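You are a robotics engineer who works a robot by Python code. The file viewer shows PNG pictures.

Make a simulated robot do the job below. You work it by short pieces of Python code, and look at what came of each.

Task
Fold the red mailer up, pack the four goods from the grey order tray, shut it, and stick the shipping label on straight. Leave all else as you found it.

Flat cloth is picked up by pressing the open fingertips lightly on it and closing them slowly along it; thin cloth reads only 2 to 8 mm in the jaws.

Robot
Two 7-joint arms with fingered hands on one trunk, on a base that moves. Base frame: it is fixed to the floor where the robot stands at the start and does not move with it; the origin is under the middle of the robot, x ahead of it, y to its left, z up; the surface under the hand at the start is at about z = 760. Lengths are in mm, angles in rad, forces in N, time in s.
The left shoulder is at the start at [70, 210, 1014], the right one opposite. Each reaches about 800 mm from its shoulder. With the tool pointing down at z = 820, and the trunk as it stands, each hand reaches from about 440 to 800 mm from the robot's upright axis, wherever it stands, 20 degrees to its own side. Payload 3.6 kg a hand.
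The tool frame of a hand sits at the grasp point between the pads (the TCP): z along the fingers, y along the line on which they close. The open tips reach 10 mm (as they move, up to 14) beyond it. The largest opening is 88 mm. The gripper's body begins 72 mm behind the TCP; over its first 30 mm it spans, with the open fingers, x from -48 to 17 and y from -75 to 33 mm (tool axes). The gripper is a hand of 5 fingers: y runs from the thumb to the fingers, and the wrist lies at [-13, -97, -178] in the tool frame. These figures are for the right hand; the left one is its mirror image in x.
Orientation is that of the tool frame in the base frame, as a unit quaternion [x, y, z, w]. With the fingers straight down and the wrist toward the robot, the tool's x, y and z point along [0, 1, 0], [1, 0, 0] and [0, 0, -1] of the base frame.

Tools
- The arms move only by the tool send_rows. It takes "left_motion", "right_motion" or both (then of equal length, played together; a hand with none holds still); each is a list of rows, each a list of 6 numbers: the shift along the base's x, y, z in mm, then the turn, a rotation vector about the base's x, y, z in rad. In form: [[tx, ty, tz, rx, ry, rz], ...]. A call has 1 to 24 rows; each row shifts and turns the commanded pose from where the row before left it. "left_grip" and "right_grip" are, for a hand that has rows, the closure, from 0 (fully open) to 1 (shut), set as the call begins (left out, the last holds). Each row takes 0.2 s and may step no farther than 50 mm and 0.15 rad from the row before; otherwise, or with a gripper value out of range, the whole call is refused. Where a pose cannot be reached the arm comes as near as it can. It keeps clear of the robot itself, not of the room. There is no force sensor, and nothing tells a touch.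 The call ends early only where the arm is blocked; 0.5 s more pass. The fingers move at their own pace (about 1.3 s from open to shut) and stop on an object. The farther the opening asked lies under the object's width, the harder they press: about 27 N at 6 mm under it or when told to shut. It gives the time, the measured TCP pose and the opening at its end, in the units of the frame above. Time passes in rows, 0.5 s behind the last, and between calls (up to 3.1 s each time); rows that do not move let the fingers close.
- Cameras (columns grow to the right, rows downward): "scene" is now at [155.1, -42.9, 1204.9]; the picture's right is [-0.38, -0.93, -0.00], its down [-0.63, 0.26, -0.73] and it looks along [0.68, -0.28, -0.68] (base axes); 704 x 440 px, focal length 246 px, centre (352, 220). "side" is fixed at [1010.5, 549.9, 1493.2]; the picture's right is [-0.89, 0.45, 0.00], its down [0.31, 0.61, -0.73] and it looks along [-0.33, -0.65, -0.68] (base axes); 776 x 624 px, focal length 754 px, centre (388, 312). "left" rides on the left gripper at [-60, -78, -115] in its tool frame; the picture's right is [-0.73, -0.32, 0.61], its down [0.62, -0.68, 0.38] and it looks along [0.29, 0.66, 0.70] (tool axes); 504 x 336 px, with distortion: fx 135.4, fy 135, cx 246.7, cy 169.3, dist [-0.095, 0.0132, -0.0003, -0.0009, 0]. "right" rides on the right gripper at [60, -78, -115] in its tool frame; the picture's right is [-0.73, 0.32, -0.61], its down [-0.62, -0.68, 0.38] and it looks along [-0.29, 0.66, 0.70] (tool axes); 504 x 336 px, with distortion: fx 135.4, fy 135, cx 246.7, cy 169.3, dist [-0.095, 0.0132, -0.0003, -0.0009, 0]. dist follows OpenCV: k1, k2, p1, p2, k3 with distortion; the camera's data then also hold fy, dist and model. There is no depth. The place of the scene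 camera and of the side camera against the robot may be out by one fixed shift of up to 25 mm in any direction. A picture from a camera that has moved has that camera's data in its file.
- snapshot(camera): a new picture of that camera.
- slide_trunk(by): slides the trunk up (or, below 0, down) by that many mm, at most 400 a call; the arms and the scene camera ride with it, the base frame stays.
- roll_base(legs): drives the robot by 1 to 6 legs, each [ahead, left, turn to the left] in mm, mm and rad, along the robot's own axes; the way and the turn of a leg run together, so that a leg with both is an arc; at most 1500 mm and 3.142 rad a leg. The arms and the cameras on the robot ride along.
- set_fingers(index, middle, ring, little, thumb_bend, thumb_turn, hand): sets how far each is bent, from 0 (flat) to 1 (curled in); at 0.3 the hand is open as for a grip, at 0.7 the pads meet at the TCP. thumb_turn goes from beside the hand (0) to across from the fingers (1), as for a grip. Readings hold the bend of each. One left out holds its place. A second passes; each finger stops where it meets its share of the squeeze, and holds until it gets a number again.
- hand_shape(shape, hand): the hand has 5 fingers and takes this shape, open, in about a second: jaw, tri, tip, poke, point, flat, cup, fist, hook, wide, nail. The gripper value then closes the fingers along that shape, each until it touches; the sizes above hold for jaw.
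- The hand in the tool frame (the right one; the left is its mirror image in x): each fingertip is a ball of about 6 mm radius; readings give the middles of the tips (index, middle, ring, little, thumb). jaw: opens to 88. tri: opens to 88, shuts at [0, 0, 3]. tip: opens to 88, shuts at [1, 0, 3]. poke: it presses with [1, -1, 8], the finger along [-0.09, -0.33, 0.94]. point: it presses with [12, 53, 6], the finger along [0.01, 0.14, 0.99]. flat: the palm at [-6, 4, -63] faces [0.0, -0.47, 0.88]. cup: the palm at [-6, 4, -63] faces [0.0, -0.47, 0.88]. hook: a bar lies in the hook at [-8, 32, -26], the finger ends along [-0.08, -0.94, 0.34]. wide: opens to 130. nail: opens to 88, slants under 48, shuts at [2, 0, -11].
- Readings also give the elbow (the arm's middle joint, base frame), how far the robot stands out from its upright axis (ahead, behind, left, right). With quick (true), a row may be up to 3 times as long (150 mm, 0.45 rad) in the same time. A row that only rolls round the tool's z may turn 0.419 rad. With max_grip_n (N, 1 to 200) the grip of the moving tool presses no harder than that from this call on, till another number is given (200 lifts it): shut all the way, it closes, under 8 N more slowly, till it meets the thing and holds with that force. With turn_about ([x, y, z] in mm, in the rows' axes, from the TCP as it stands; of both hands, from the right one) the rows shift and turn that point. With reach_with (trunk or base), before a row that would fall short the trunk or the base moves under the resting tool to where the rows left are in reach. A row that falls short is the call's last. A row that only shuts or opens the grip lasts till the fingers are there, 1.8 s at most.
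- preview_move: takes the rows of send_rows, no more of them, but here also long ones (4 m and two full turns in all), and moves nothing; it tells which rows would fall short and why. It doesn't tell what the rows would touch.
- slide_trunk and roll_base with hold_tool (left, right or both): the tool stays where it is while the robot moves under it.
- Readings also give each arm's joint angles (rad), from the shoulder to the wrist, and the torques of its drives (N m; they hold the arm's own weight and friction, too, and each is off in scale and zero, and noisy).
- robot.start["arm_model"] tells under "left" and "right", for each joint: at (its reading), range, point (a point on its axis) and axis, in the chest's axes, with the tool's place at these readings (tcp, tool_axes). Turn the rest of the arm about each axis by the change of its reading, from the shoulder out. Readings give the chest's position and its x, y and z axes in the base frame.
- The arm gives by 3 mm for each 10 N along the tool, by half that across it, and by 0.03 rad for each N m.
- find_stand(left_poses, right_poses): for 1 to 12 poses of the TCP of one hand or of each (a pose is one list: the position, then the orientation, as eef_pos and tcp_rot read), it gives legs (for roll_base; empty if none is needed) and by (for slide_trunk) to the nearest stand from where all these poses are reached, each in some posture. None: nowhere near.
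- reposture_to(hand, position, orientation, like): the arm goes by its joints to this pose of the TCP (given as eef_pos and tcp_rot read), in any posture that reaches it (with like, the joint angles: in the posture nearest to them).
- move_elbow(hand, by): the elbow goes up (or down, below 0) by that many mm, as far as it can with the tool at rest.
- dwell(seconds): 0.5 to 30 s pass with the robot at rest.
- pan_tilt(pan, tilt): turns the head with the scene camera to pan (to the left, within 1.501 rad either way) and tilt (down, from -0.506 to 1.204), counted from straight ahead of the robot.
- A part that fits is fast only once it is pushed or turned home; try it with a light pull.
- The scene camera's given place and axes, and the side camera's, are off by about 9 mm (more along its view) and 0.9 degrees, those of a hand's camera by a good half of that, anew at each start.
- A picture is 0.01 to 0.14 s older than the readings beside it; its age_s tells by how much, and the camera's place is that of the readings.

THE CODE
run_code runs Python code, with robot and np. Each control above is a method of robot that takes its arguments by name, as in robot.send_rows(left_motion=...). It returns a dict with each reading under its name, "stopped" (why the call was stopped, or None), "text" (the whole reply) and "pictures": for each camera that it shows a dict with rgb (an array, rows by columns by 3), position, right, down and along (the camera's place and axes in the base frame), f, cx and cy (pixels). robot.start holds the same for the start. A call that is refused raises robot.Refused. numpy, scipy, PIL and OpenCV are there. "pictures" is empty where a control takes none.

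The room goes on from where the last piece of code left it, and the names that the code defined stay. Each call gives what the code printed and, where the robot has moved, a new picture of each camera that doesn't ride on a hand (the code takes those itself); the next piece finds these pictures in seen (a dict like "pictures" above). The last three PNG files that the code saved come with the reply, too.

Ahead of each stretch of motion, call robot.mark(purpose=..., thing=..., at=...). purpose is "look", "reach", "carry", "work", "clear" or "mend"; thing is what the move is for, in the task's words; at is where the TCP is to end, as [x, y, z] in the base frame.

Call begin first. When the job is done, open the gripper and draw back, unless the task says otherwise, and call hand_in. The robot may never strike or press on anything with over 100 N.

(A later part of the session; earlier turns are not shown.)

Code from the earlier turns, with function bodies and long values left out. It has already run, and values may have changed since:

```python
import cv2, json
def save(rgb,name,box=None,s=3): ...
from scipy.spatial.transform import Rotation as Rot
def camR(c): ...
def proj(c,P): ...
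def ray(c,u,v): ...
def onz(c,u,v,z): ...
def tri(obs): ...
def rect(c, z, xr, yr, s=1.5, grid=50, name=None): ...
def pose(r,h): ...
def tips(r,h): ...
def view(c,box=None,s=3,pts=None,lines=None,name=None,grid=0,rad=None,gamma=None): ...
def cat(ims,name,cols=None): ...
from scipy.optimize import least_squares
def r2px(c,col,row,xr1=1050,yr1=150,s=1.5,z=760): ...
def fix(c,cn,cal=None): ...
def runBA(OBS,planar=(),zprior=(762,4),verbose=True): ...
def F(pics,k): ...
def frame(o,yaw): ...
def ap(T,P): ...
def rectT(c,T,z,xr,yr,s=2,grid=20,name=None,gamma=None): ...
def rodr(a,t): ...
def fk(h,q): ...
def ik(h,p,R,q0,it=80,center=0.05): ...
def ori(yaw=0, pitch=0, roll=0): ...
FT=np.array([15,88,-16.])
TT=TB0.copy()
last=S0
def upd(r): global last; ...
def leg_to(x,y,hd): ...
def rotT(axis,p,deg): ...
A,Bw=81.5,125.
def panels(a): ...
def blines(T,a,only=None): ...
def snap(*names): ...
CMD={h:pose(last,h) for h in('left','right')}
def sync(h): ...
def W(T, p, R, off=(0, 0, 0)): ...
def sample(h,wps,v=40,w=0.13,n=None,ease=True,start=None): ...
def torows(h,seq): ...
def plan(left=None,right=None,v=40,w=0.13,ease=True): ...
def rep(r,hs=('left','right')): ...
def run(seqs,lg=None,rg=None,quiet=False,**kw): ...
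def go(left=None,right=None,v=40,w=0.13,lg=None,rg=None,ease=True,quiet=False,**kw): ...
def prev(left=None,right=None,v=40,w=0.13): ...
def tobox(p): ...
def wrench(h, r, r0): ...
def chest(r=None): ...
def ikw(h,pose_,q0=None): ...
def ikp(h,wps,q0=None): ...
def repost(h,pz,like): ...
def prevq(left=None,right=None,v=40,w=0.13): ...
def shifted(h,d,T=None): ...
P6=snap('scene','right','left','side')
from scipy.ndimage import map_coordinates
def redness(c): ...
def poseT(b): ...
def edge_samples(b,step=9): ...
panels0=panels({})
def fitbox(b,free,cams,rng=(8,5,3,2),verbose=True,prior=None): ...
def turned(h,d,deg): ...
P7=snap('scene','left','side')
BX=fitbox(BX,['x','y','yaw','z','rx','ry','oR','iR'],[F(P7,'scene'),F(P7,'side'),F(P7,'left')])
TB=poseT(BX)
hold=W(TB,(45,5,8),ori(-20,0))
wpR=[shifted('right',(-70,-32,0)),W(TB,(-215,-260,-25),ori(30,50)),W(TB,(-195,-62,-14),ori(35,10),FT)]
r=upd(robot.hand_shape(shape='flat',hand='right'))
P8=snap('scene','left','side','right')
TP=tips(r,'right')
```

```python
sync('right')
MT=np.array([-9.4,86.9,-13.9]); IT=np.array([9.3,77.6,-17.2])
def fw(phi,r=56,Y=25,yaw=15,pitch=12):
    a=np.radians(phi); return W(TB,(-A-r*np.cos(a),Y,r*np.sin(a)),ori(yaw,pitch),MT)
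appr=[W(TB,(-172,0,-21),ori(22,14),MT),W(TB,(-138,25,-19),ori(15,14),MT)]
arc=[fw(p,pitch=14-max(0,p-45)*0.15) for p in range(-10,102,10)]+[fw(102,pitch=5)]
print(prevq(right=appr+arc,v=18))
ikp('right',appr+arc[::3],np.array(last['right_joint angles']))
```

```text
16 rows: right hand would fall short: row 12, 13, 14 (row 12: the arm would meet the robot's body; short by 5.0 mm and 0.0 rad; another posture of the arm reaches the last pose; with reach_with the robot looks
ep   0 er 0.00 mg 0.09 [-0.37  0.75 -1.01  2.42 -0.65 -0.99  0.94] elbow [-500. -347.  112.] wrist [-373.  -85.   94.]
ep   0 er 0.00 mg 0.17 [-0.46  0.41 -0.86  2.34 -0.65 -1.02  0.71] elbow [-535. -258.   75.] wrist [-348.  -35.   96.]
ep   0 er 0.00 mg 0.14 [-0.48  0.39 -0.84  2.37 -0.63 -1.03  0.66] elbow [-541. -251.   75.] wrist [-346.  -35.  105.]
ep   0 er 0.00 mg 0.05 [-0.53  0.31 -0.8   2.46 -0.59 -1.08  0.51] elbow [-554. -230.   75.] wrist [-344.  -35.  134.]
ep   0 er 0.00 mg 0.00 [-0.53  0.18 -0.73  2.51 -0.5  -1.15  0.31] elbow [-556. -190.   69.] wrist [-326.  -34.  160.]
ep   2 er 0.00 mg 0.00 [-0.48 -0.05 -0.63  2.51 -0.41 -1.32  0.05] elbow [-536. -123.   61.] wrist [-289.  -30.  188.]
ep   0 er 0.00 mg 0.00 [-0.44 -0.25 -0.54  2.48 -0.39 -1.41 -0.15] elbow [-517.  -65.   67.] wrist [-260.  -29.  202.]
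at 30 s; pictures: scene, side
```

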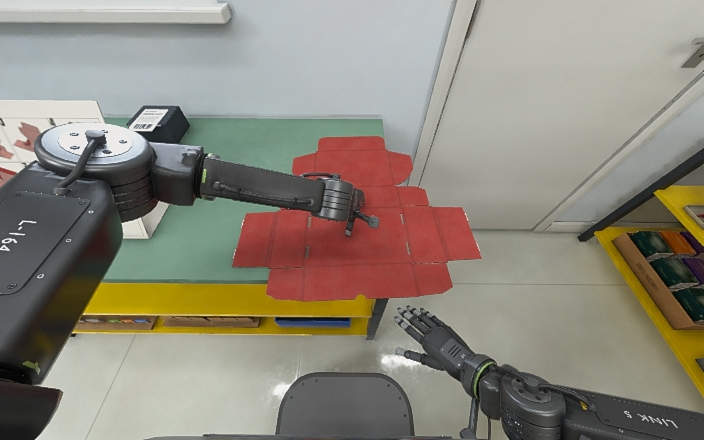

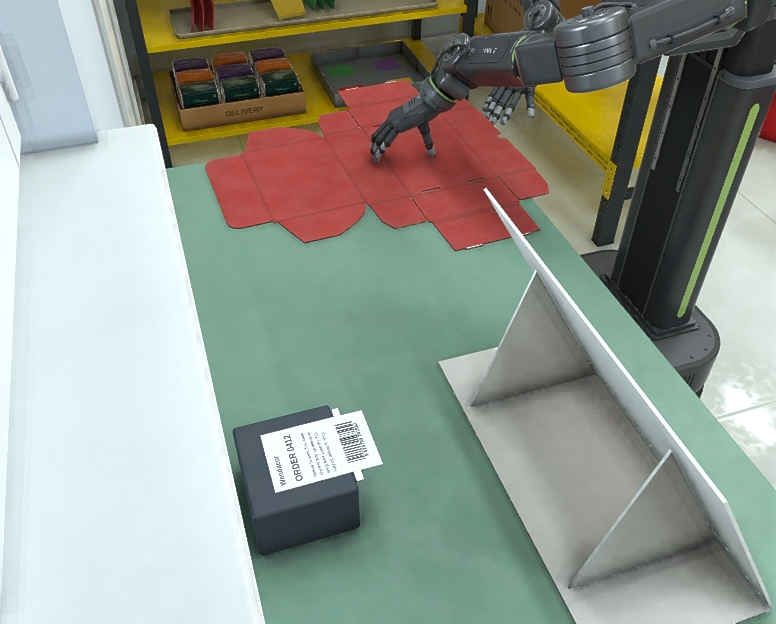

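```python
RT=np.array([-27,80.5,-18.1])
def fw(phi,r=56,Y=-60,yaw=50,pitch=12):
    a=np.radians(phi); return W(TB,(-A-r*np.cos(a),Y,r*np.sin(a)),ori(yaw,pitch),RT)
for yaw,Y,pt in[(50,-70,16),(55,-70,20),(45,-75,24),(60,-65,16)]:
    appr=[W(TB,(-140,Y-5,-20),ori(yaw-5,pt),RT)]
    arc=[fw(p,Y=Y,yaw=yaw,pitch=pt-max(0,p-60)*0.2) for p in range(-10,102,10)]+[fw(102,Y=Y,yaw=yaw,pitch=pt-8)]
    print(yaw,Y,pt,prevq(right=appr+arc,v=18))
```

```text
50 -70 16 11 rows: every row is in reach
55 -70 20 11 rows: every row is in reach
45 -75 24 11 rows: every row is in reach
60 -65 16 11 rows: every row is in reach
at 30 s; pictures: scene, side
```

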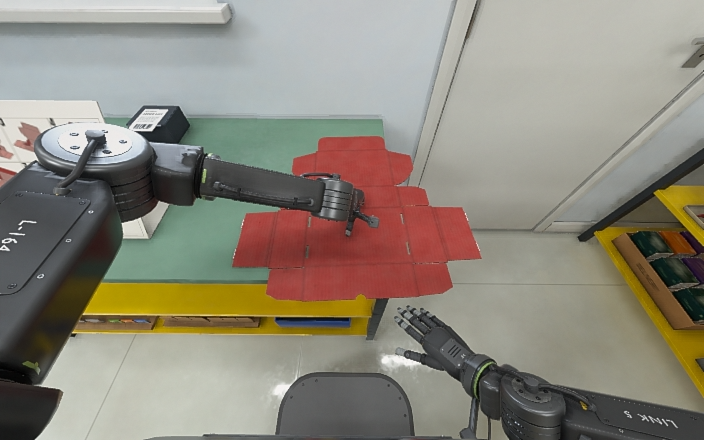

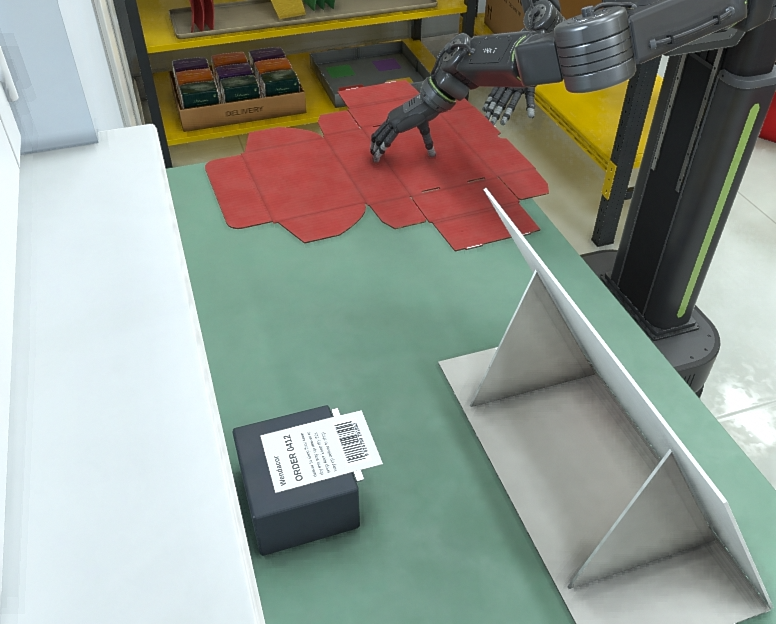

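```python
yaw,Y,pt=50,-70,16
appr=[W(TB,(-140,Y-5,-20),ori(yaw-5,pt),RT)]
arc=[fw(p,Y=Y,yaw=yaw,pitch=pt-max(0,p-60)*0.2) for p in range(-10,102,10)]+[fw(102,Y=Y,yaw=yaw,pitch=pt-8)]
robot.mark(purpose='work',thing='red mailer front wall',at=arc[-1][0].tolist())
r=go(right=appr+arc,v=14)
print(r['right_bend'],r['right_fingertips'])
def look(b,free,cams=('scene','side','left'),box=(220,125,500,315),rng=(8,5,3,2),extra=None):
    global PP
    PP=snap('scene','side','left','right')
    if free: b=fitbox(b,free,[F(PP,k) for k in cams],rng=rng)
    L=blines(poseT(b),b)
    view(F(PP,'scene'),box,1260/(box[2]-box[0]),lines=L,name='a.png',gamma=.85)
    cat([view(F(PP,'left'),None,1.6,lines=L,gamma=.85),view(F(PP,'right'),None,1.6,lines=L,gamma=.85)],'b.png')
    view(F(PP,'side'),(180,0,600,290),3,lines=L,name='c.png',gamma=.85)
    return b
BX['F']=111
BX=look(BX,['x','y','yaw','F'])
```

```text
right tcp(box) [-142.45 -111.36   26.89] err [-2.29  0.43  1.24] rot err [0.01 0.   0.  ] open 0.0 q [0.682, 1.318, -1.293, 2.436, 0.693, -0.606, 0.401] tau [6.44, 6.7, 4.82, 1.46, -0.5, 0.72, 0.16]
[0.0, 0.0, 0.0, 0.0, 0.32, 0.0] [[10.2, 79.5, -18.5], [-8.3, 89.0, -16.2], [-26.9, 82.2, -20.9], [-47.2, 64.7, -32.8], [34.3, 46.8, -38.3]]
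n [154, 177, 89] med 0.45 {'x': (-58.2, 0.2), 'y': (-147.5, 0.5), 'yaw': (5.5, 0.1), 'F': (98.7, 0.4)}
at 34 s; pictures: scene, side, a.png, b.png, c.png
```

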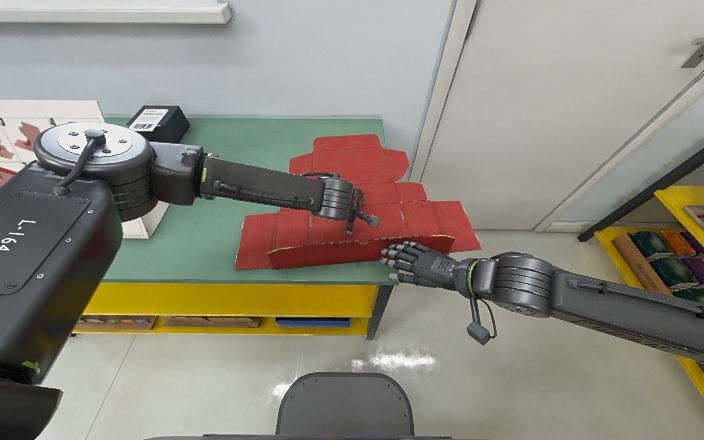

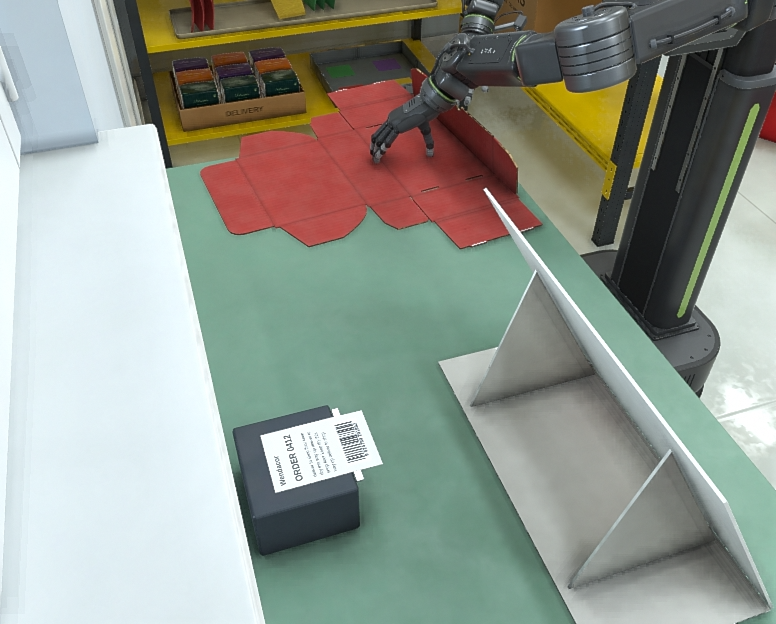

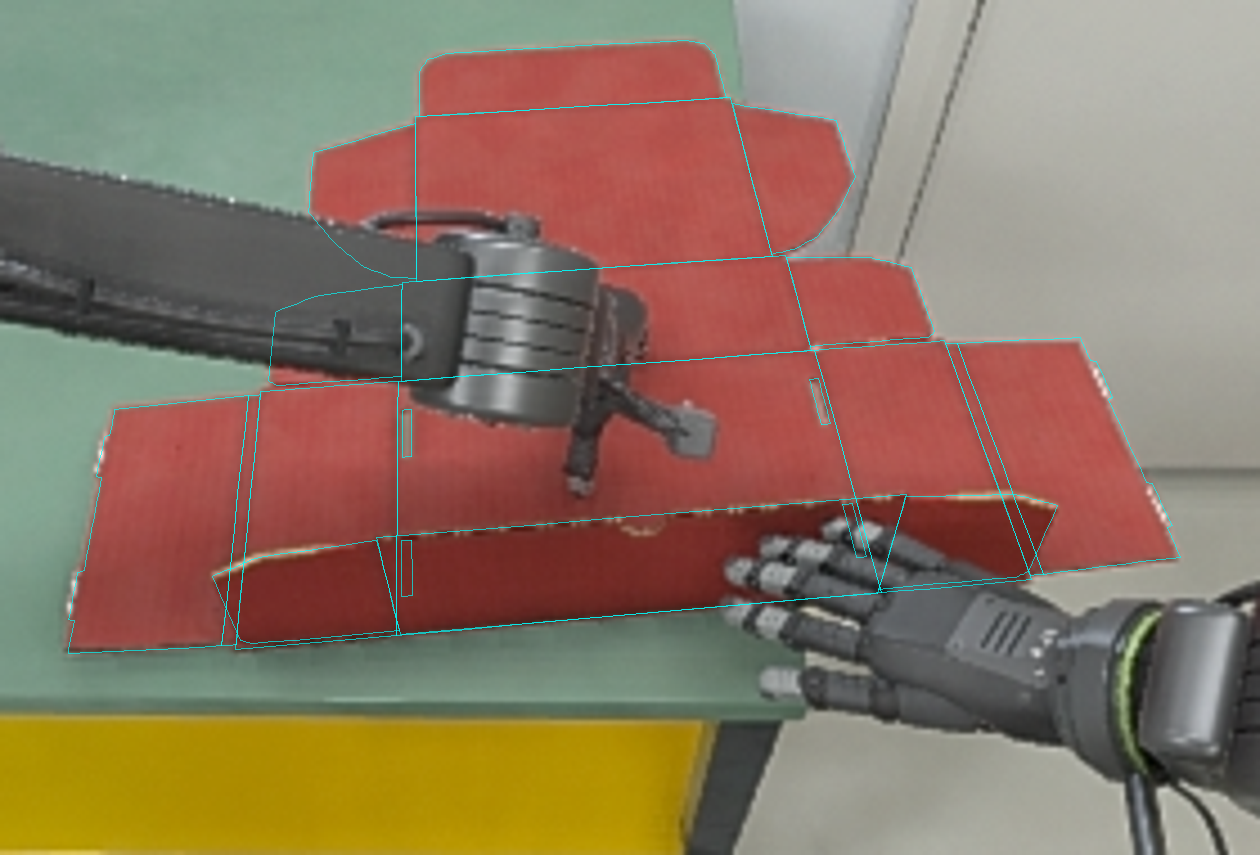

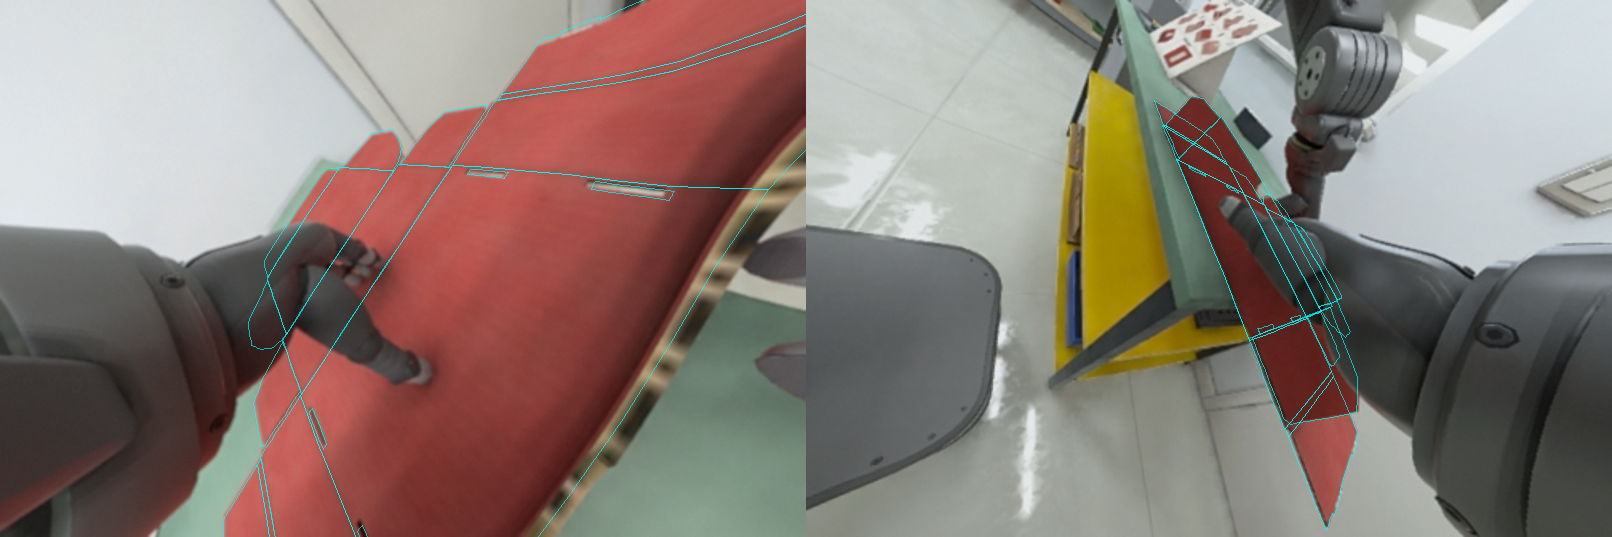

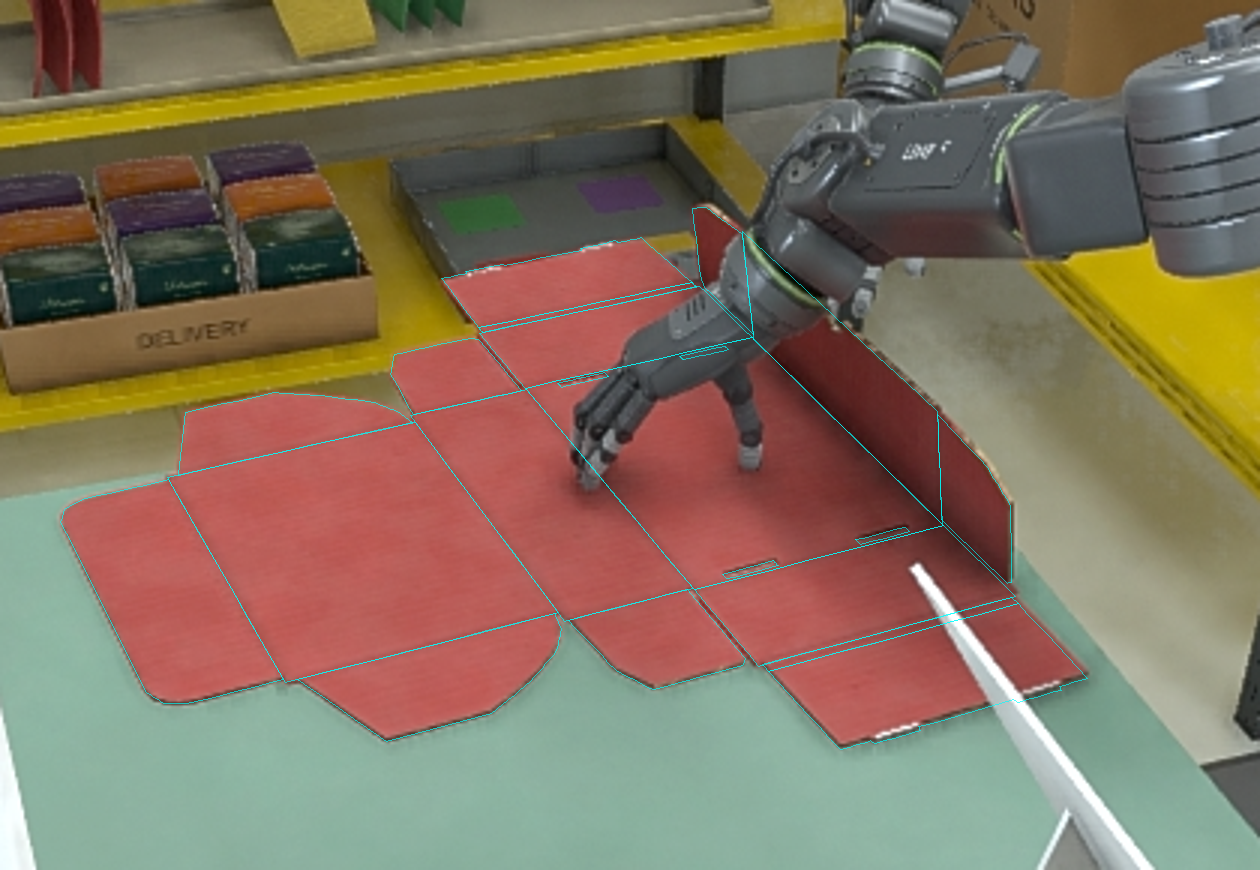

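```python
rF=last
TB=poseT(BX)
print(tobox(tips(last,'right')))
tg=shifted('right',(-45,-40,-8))
robot.mark(purpose='clear',thing='red mailer front wall',at=tg[0].tolist())
r=go(right=[shifted('right',(-25,-5,-2)),tg],v=15)
rep(r,['left'])
print(wrench('right',rF,r))
PP=snap('scene','side','left','right')
for g in (95,80,65):
    b=fitbox(dict(BX,F=g),['x','y','yaw','F'],[F(PP,'scene'),F(PP,'side')])
view(F(PP,'scene'),(220,125,500,315),4.5,name='a.png',gamma=.85)
```

```text
[[-111.14  -35.88   56.64]
 [ -90.99  -41.4    55.64]
 [ -82.44  -59.52   59.23]
 [ -80.58  -87.31   68.4 ]
 [-152.74  -45.18   71.67]]
right tcp(box) [-199.16 -137.58   17.49] err [-0.7   1.26 -0.16] rot err [ 0.01  0.   -0.  ] open 0.0 q [0.567, 1.534, -1.33, 2.484, 0.602, -0.396, 0.405] tau [4.43, 8.65, 3.8, 1.95, -0.06, 0.63, 0.06]
left tcp(box) [40.29  7.04 11.19] err [ 2.23 -0.15  3.19] rot err [-0.   -0.01  0.  ] open 77.9 q [1.489, 0.309, -1.969, 1.702, 0.696, -0.997, 1.497] tau [9.37, -1.71, 3.43, 1.75, 1.17, 0.2, -0.12]
(array([-6.24, -5.05,  1.95]), array([ 2.01, -1.95,  1.02, -0.49, -0.44,  0.09,  0.1 ]))
n [173, 176] med 0.3 {'x': (-58.2, 0.2), 'y': (-148.3, 0.5), 'yaw': (5.6, 0.1), 'F': (58.4, 0.5)}
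n [174, 175] med 0.31 {'x': (-58.2, 0.2), 'y': (-148.3, 0.5), 'yaw': (5.6, 0.1), 'F': (58.4, 0.5)}
n [173, 176] med 0.3 {'x': (-58.2, 0.2), 'y': (-148.3, 0.5), 'yaw': (5.5, 0.1), 'F': (58.4, 0.5)}
at 36 s; pictures: scene, side, a.png
```

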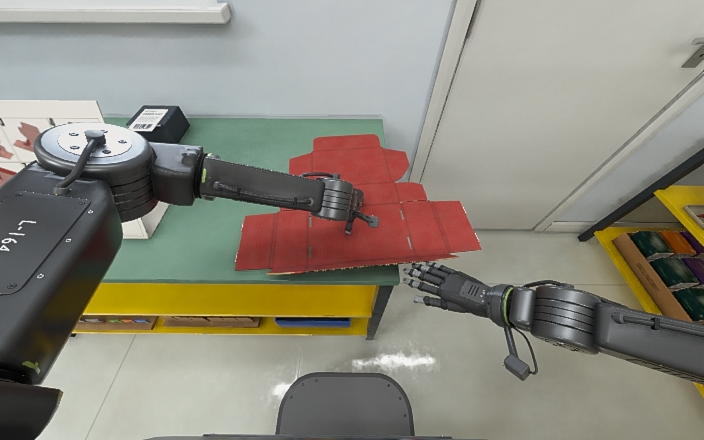

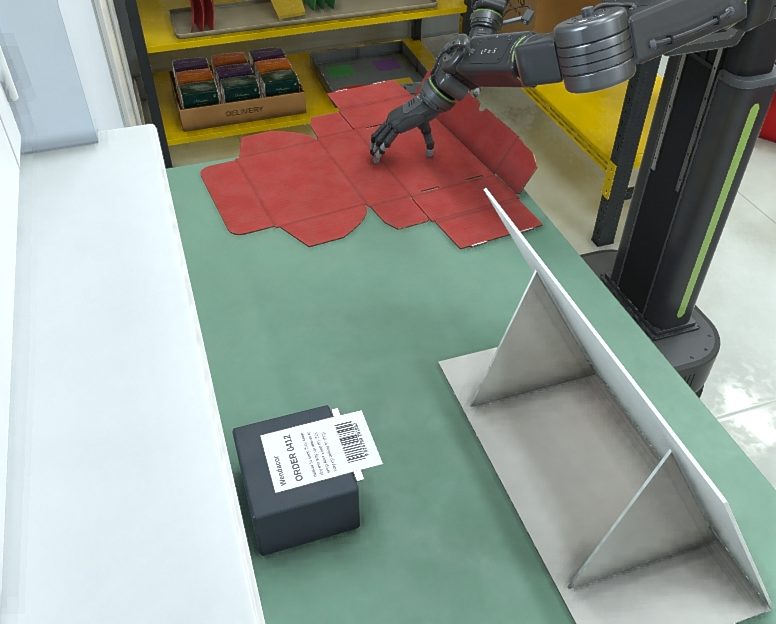

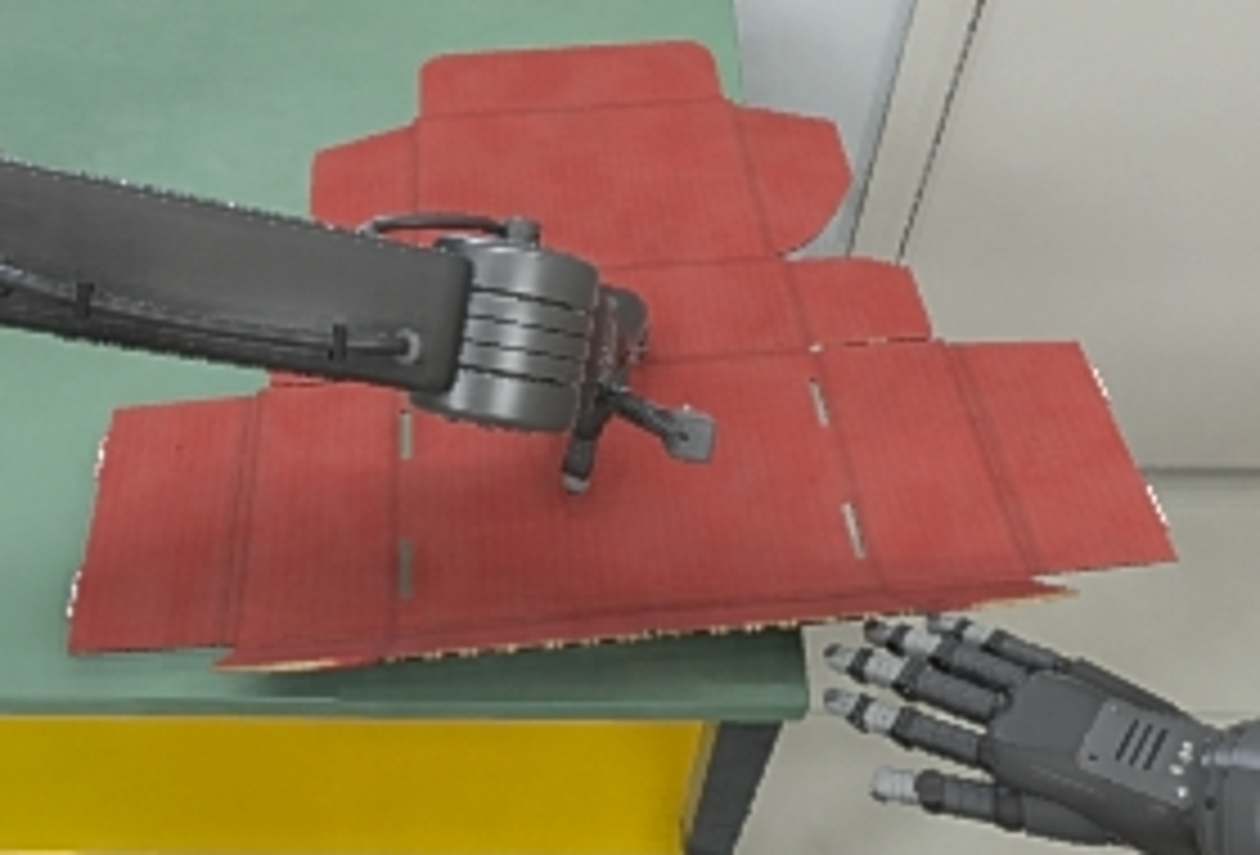

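```python
BX=b; TB=poseT(BX)
TP=tips(last,'right'); Tb=tobox(TP); th=np.radians(BX['F'])
print(Tb,[round((-A-p[0])*np.sin(th)-p[2]*np.cos(th),1) for p in Tb])
print(tobox(tips(last,'left')),last['left_bend'])
view(F(PP,'scene'),(380,240,480,315),12,name='a.png',gamma=.7,pts=TP,rad=6)
view(F(PP,'right'),None,2.5,name='b.png',gamma=.7)
view(F(PP,'left'),None,2.5,name='c.png',gamma=.7)
```

```text
[[-154.39  -74.33   47.09]
 [-134.26  -79.96   46.08]
 [-124.41  -97.81   49.96]
 [-124.41 -124.79   56.37]
 [-196.01  -83.41   62.17]] [np.float64(37.5), np.float64(20.8), np.float64(10.4), np.float64(7.1), np.float64(65.0)]
[[ 83.81 -16.43  10.5 ]
 [ 90.75  -3.83   8.49]
 [ 95.34   9.85  11.94]
 [ 98.61  22.72  28.28]
 [ -1.87  26.35   9.41]] [0.3, 0.3, 0.3, 0.3, 0.38, 0.98]
at 36 s; pictures: a.png, b.png, c.png
```

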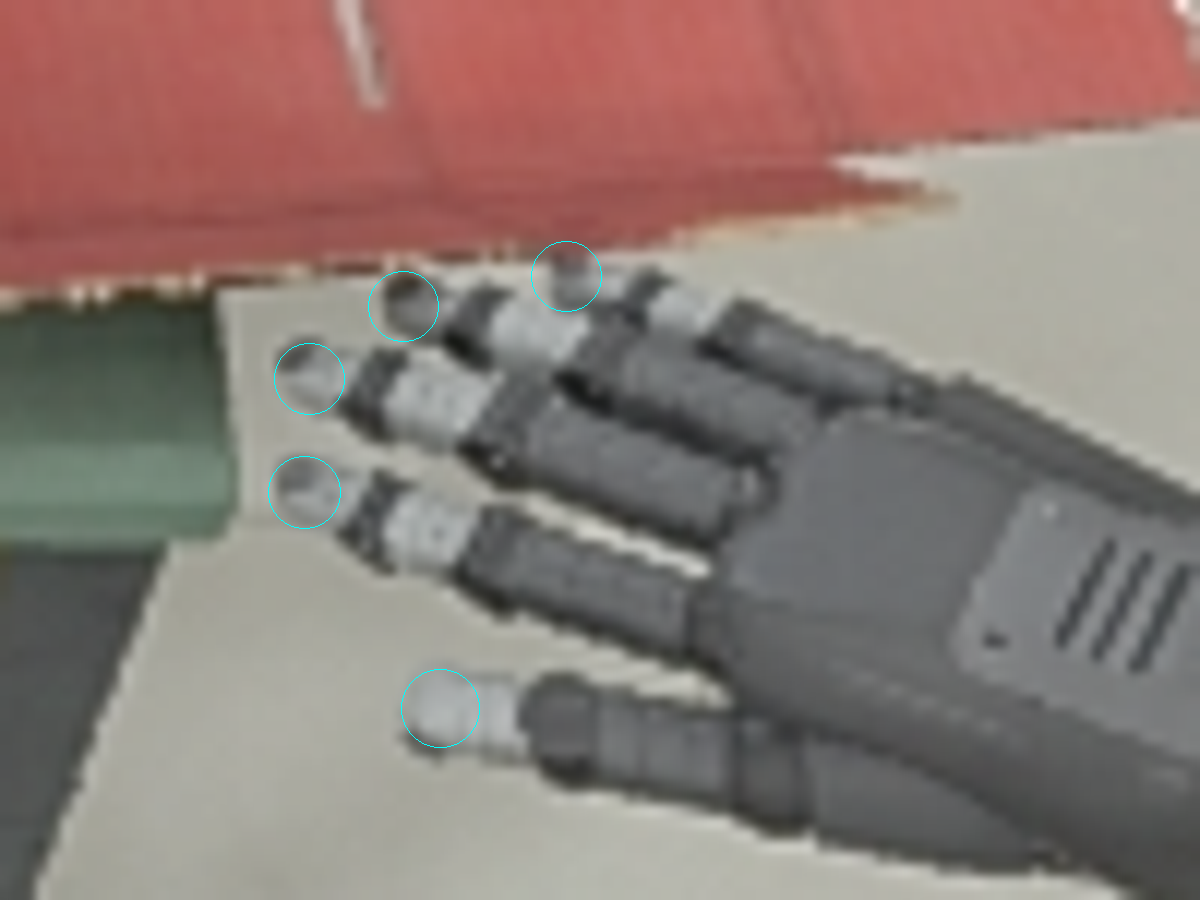

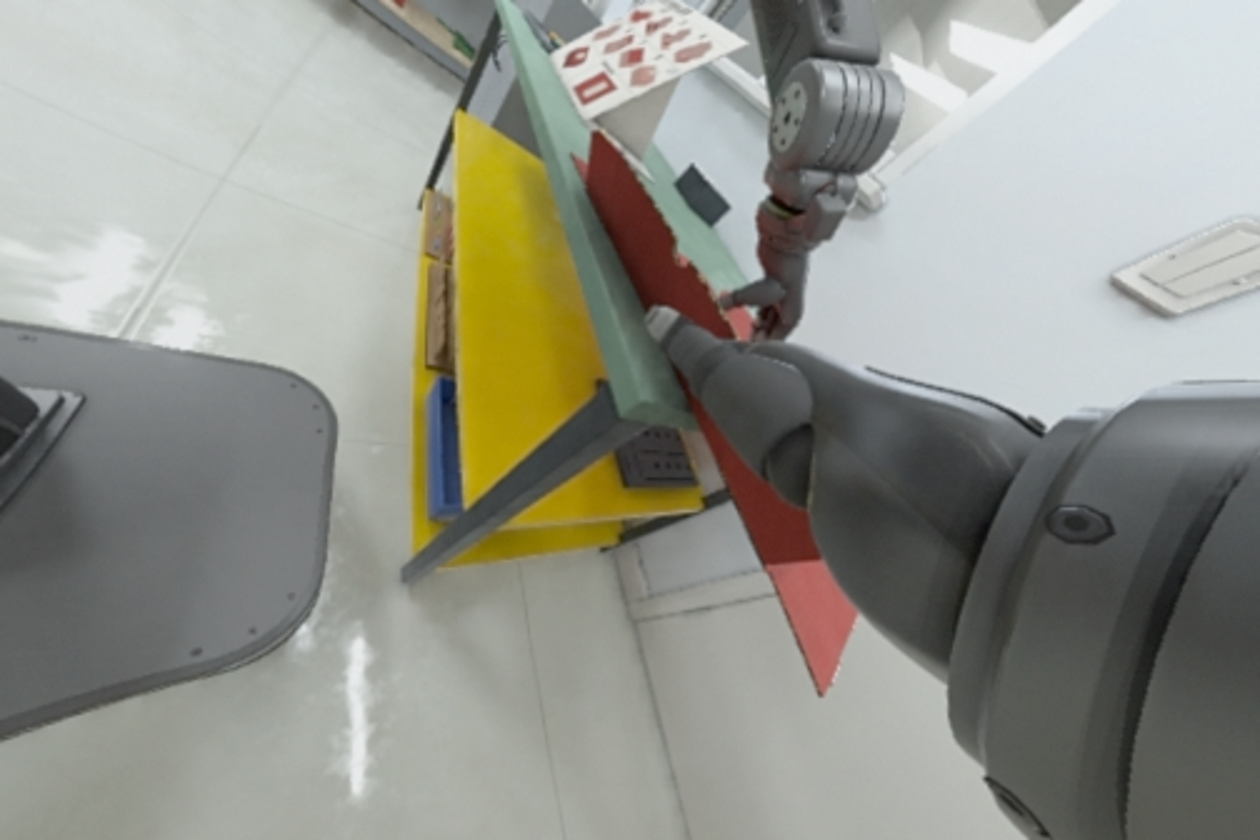

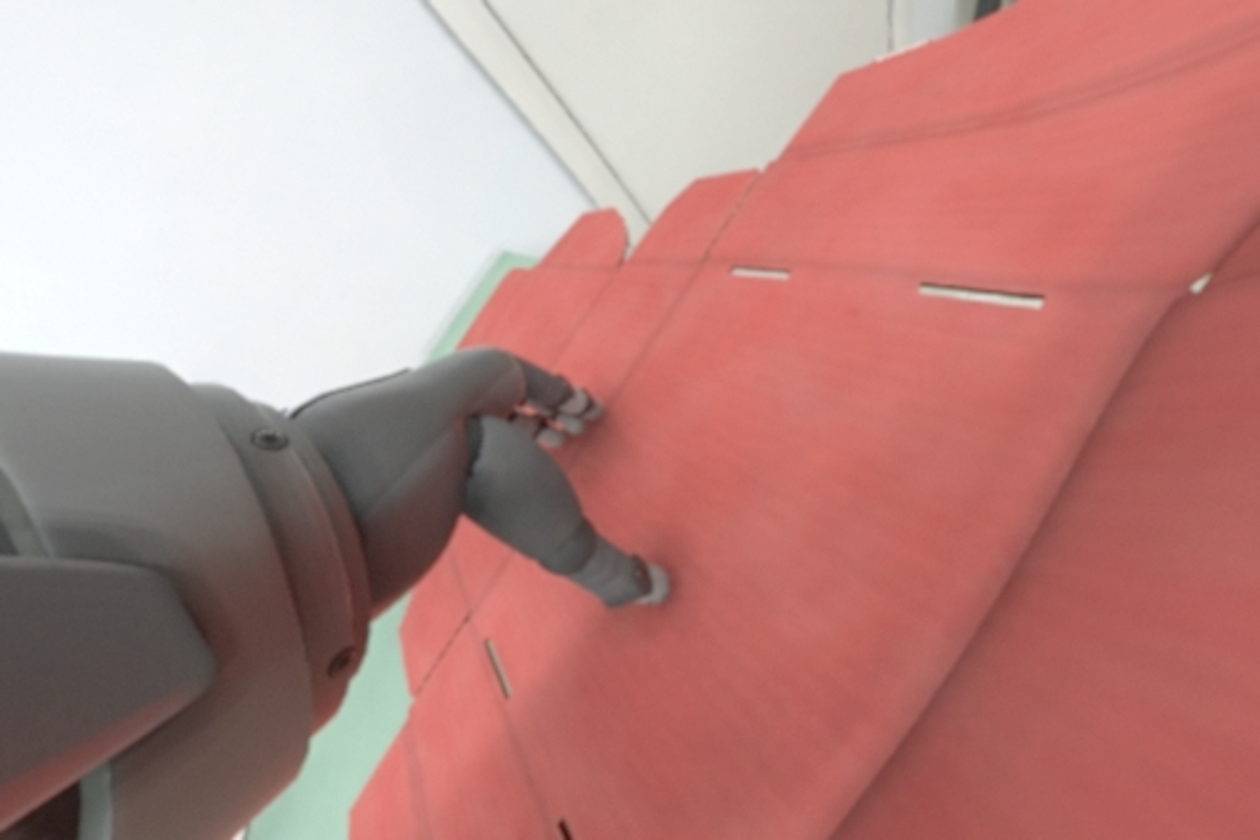

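```python
r=go(right=[shifted('right',(-28,-5,-18))],v=14)
PP=snap('scene','side','left','right')
for g in (55,45,35):
    b=fitbox(dict(BX,F=g),['x','y','yaw','F'],[F(PP,'scene'),F(PP,'side')])
TP=tips(last,'right'); Tb=tobox(TP); th=np.radians(b['F'])
print([round(float((-A-p[0])*np.sin(th)-p[2]*np.cos(th)),1) for p in Tb])
view(F(PP,'scene'),(220,125,500,325),4.5,name='a.png',gamma=.85,lines=blines(poseT(b),b))
```

```text
right tcp(box) [-226.26 -143.61    1.09] err [ 0.33 -0.78  1.44] rot err [ 0.01  0.   -0.  ] open 0.0 q [0.489, 1.58, -1.388, 2.492, 0.325, -0.325, 0.592] tau [2.53, 8.7, 2.49, 2.86, -0.02, 0.55, 0.03]
n [187, 177] med 0.33 {'x': (-58.3, 0.2), 'y': (-148.2, 0.4), 'yaw': (5.6, 0.1), 'F': (48.0, 0.5)}
n [187, 177] med 0.33 {'x': (-58.3, 0.2), 'y': (-148.2, 0.4), 'yaw': (5.6, 0.1), 'F': (48.0, 0.5)}
n [186, 177] med 0.33 {'x': (-58.3, 0.2), 'y': (-148.3, 0.5), 'yaw': (5.6, 0.1), 'F': (47.9, 0.5)}
[50.0, 39.2, 30.6, 25.8, 74.2]
at 37 s; pictures: scene, side, a.png
```

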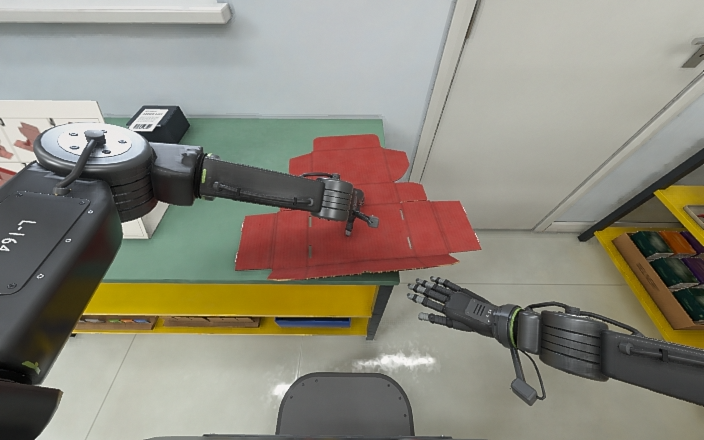

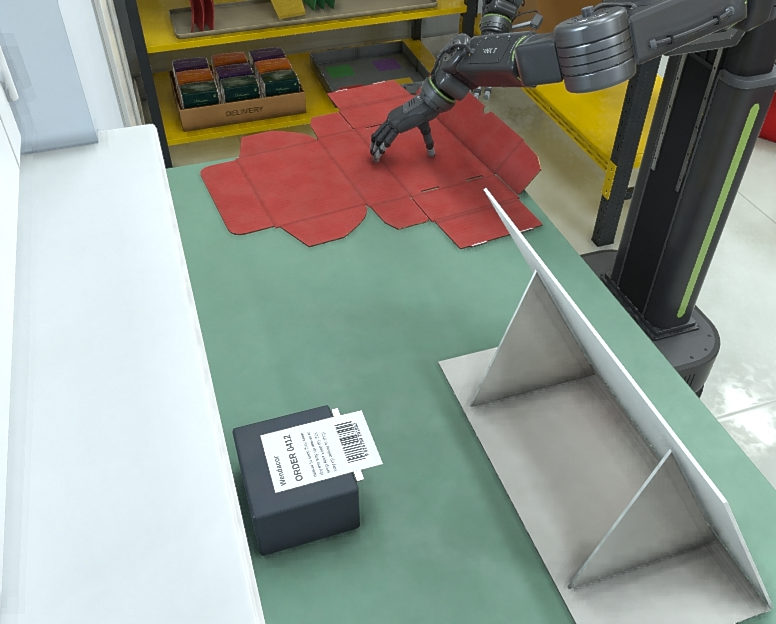

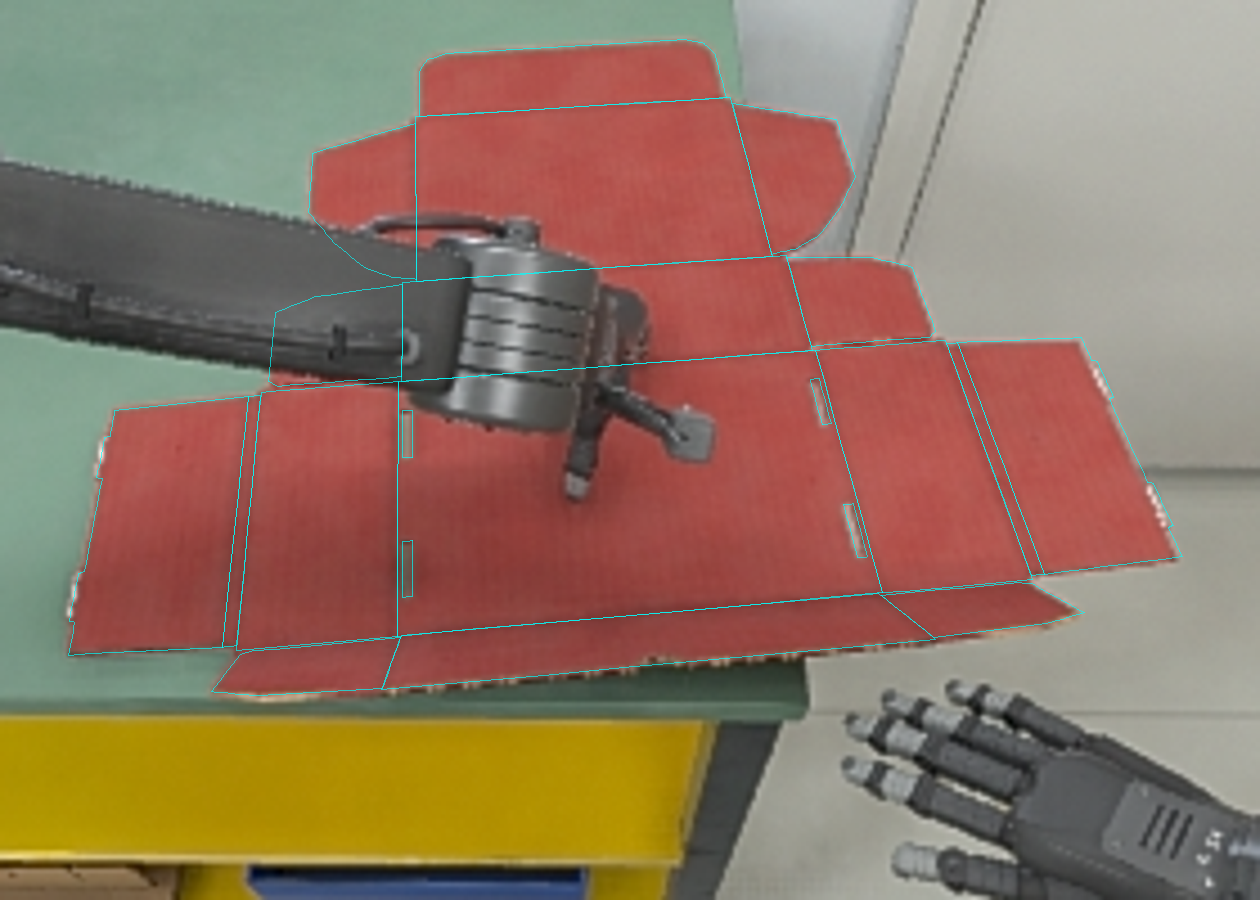

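```python
BX=b; TB=poseT(BX); sync('right')
cur=tobox(CMD['left'][0]); print(cur)
RL=TB[:3,:3].T@CMD['left'][1]
Lw=[W(TB,(cur[0]+2,cur[1]-2,20),RL),W(TB,(78,-28,20),RL),W(TB,(80,-30,6),RL)]
def pit(p): return np.interp(p,[40,70,137],[16,14,-14])
arc=[fw(p,r=57,Y=-52,yaw=42,pitch=pit(p)) for p in list(range(40,137,8))+[137]]
print(prevq(left=Lw)); print(prevq(right=[fw(25,r=62,Y=-62,yaw=43,pitch=16)]+arc,v=14))
```

```text
[38.25  7.91  8.  ]
2 rows: every row is in reach
14 rows: every row is in reach
at 37 s; pictures: scene, side
```

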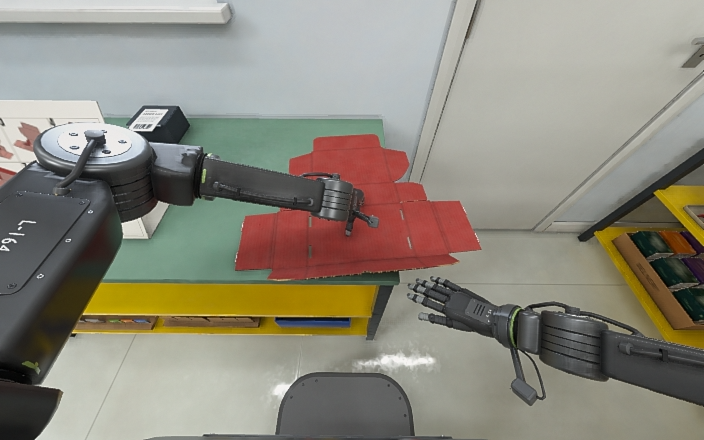

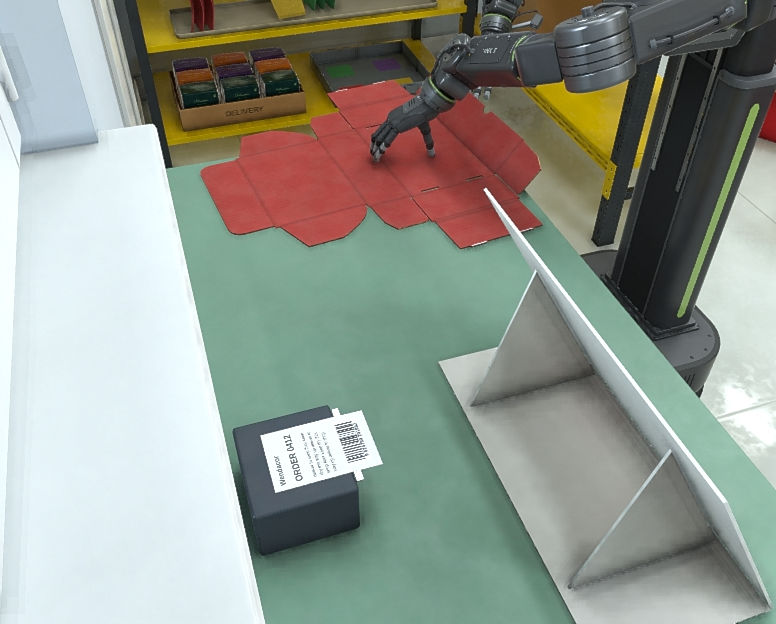

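```python
robot.mark(purpose='work',thing='red mailer front wall',at=arc[-1][0].tolist())
r=go(left=Lw,right=[fw(25,r=62,Y=-62,yaw=43,pitch=16)],v=14)
r=go(right=arc[:10],v=12)
rep(r,['left'])
BX['F']=120
BX=look(BX,['x','y','yaw','F'],cams=('scene','side'))
print(tobox(tips(last,'right')))
```

```text
left tcp(box) [ 79.15 -30.56  11.19] err [-0.85 -0.56  5.19] rot err [-0.   -0.01  0.  ] open 80.7 q [1.473, 0.164, -1.944, 1.428, 0.813, -0.911, 1.367] tau [9.94, -0.43, 3.35, 0.16, 0.53, -0.05, -0.05]
right tcp(box) [-209.21  -91.96  -12.01] err [-0.17 -0.33  1.38] rot err [-0.  0.  0.] open 0.0 q [0.353, 1.375, -1.346, 2.461, -0.204, -0.436, 1.03] tau [3.6, 8.35, 2.3, 3.06, -0.2, 0.57, 0.05]
right tcp(box) [-142.23  -86.12   40.59] err [-3.47  0.33  0.82] rot err [-0.   -0.    0.01] open 0.0 q [0.946, 1.138, -1.407, 2.423, 0.808, -0.977, 0.531] tau [8.45, 4.62, 5.38, 0.71, -0.89, 0.67, 0.12]
left tcp(box) [ 80.05 -30.61  10.29] err [ 0.05 -0.61  4.29] rot err [ 0.   -0.01  0.  ] open 80.6 q [1.468, 0.161, -1.946, 1.417, 0.819, -0.906, 1.36] tau [10.67, -1.46, 3.7, 1.37, 0.99, -0.01, -0.09]
n [131, 171] med 0.29 {'x': (-50.1, 0.3), 'y': (-148.1, 0.5), 'yaw': (5.1, 0.1), 'F': (112.4, 0.4)}
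[[ -87.59  -22.6    56.78]
 [ -70.6   -31.31   51.45]
 [ -63.23  -49.64   58.35]
 [ -62.78  -75.56   68.28]
 [-129.53  -27.57   75.88]]
at 42 s; pictures: scene, side, a.png, b.png, c.png
```

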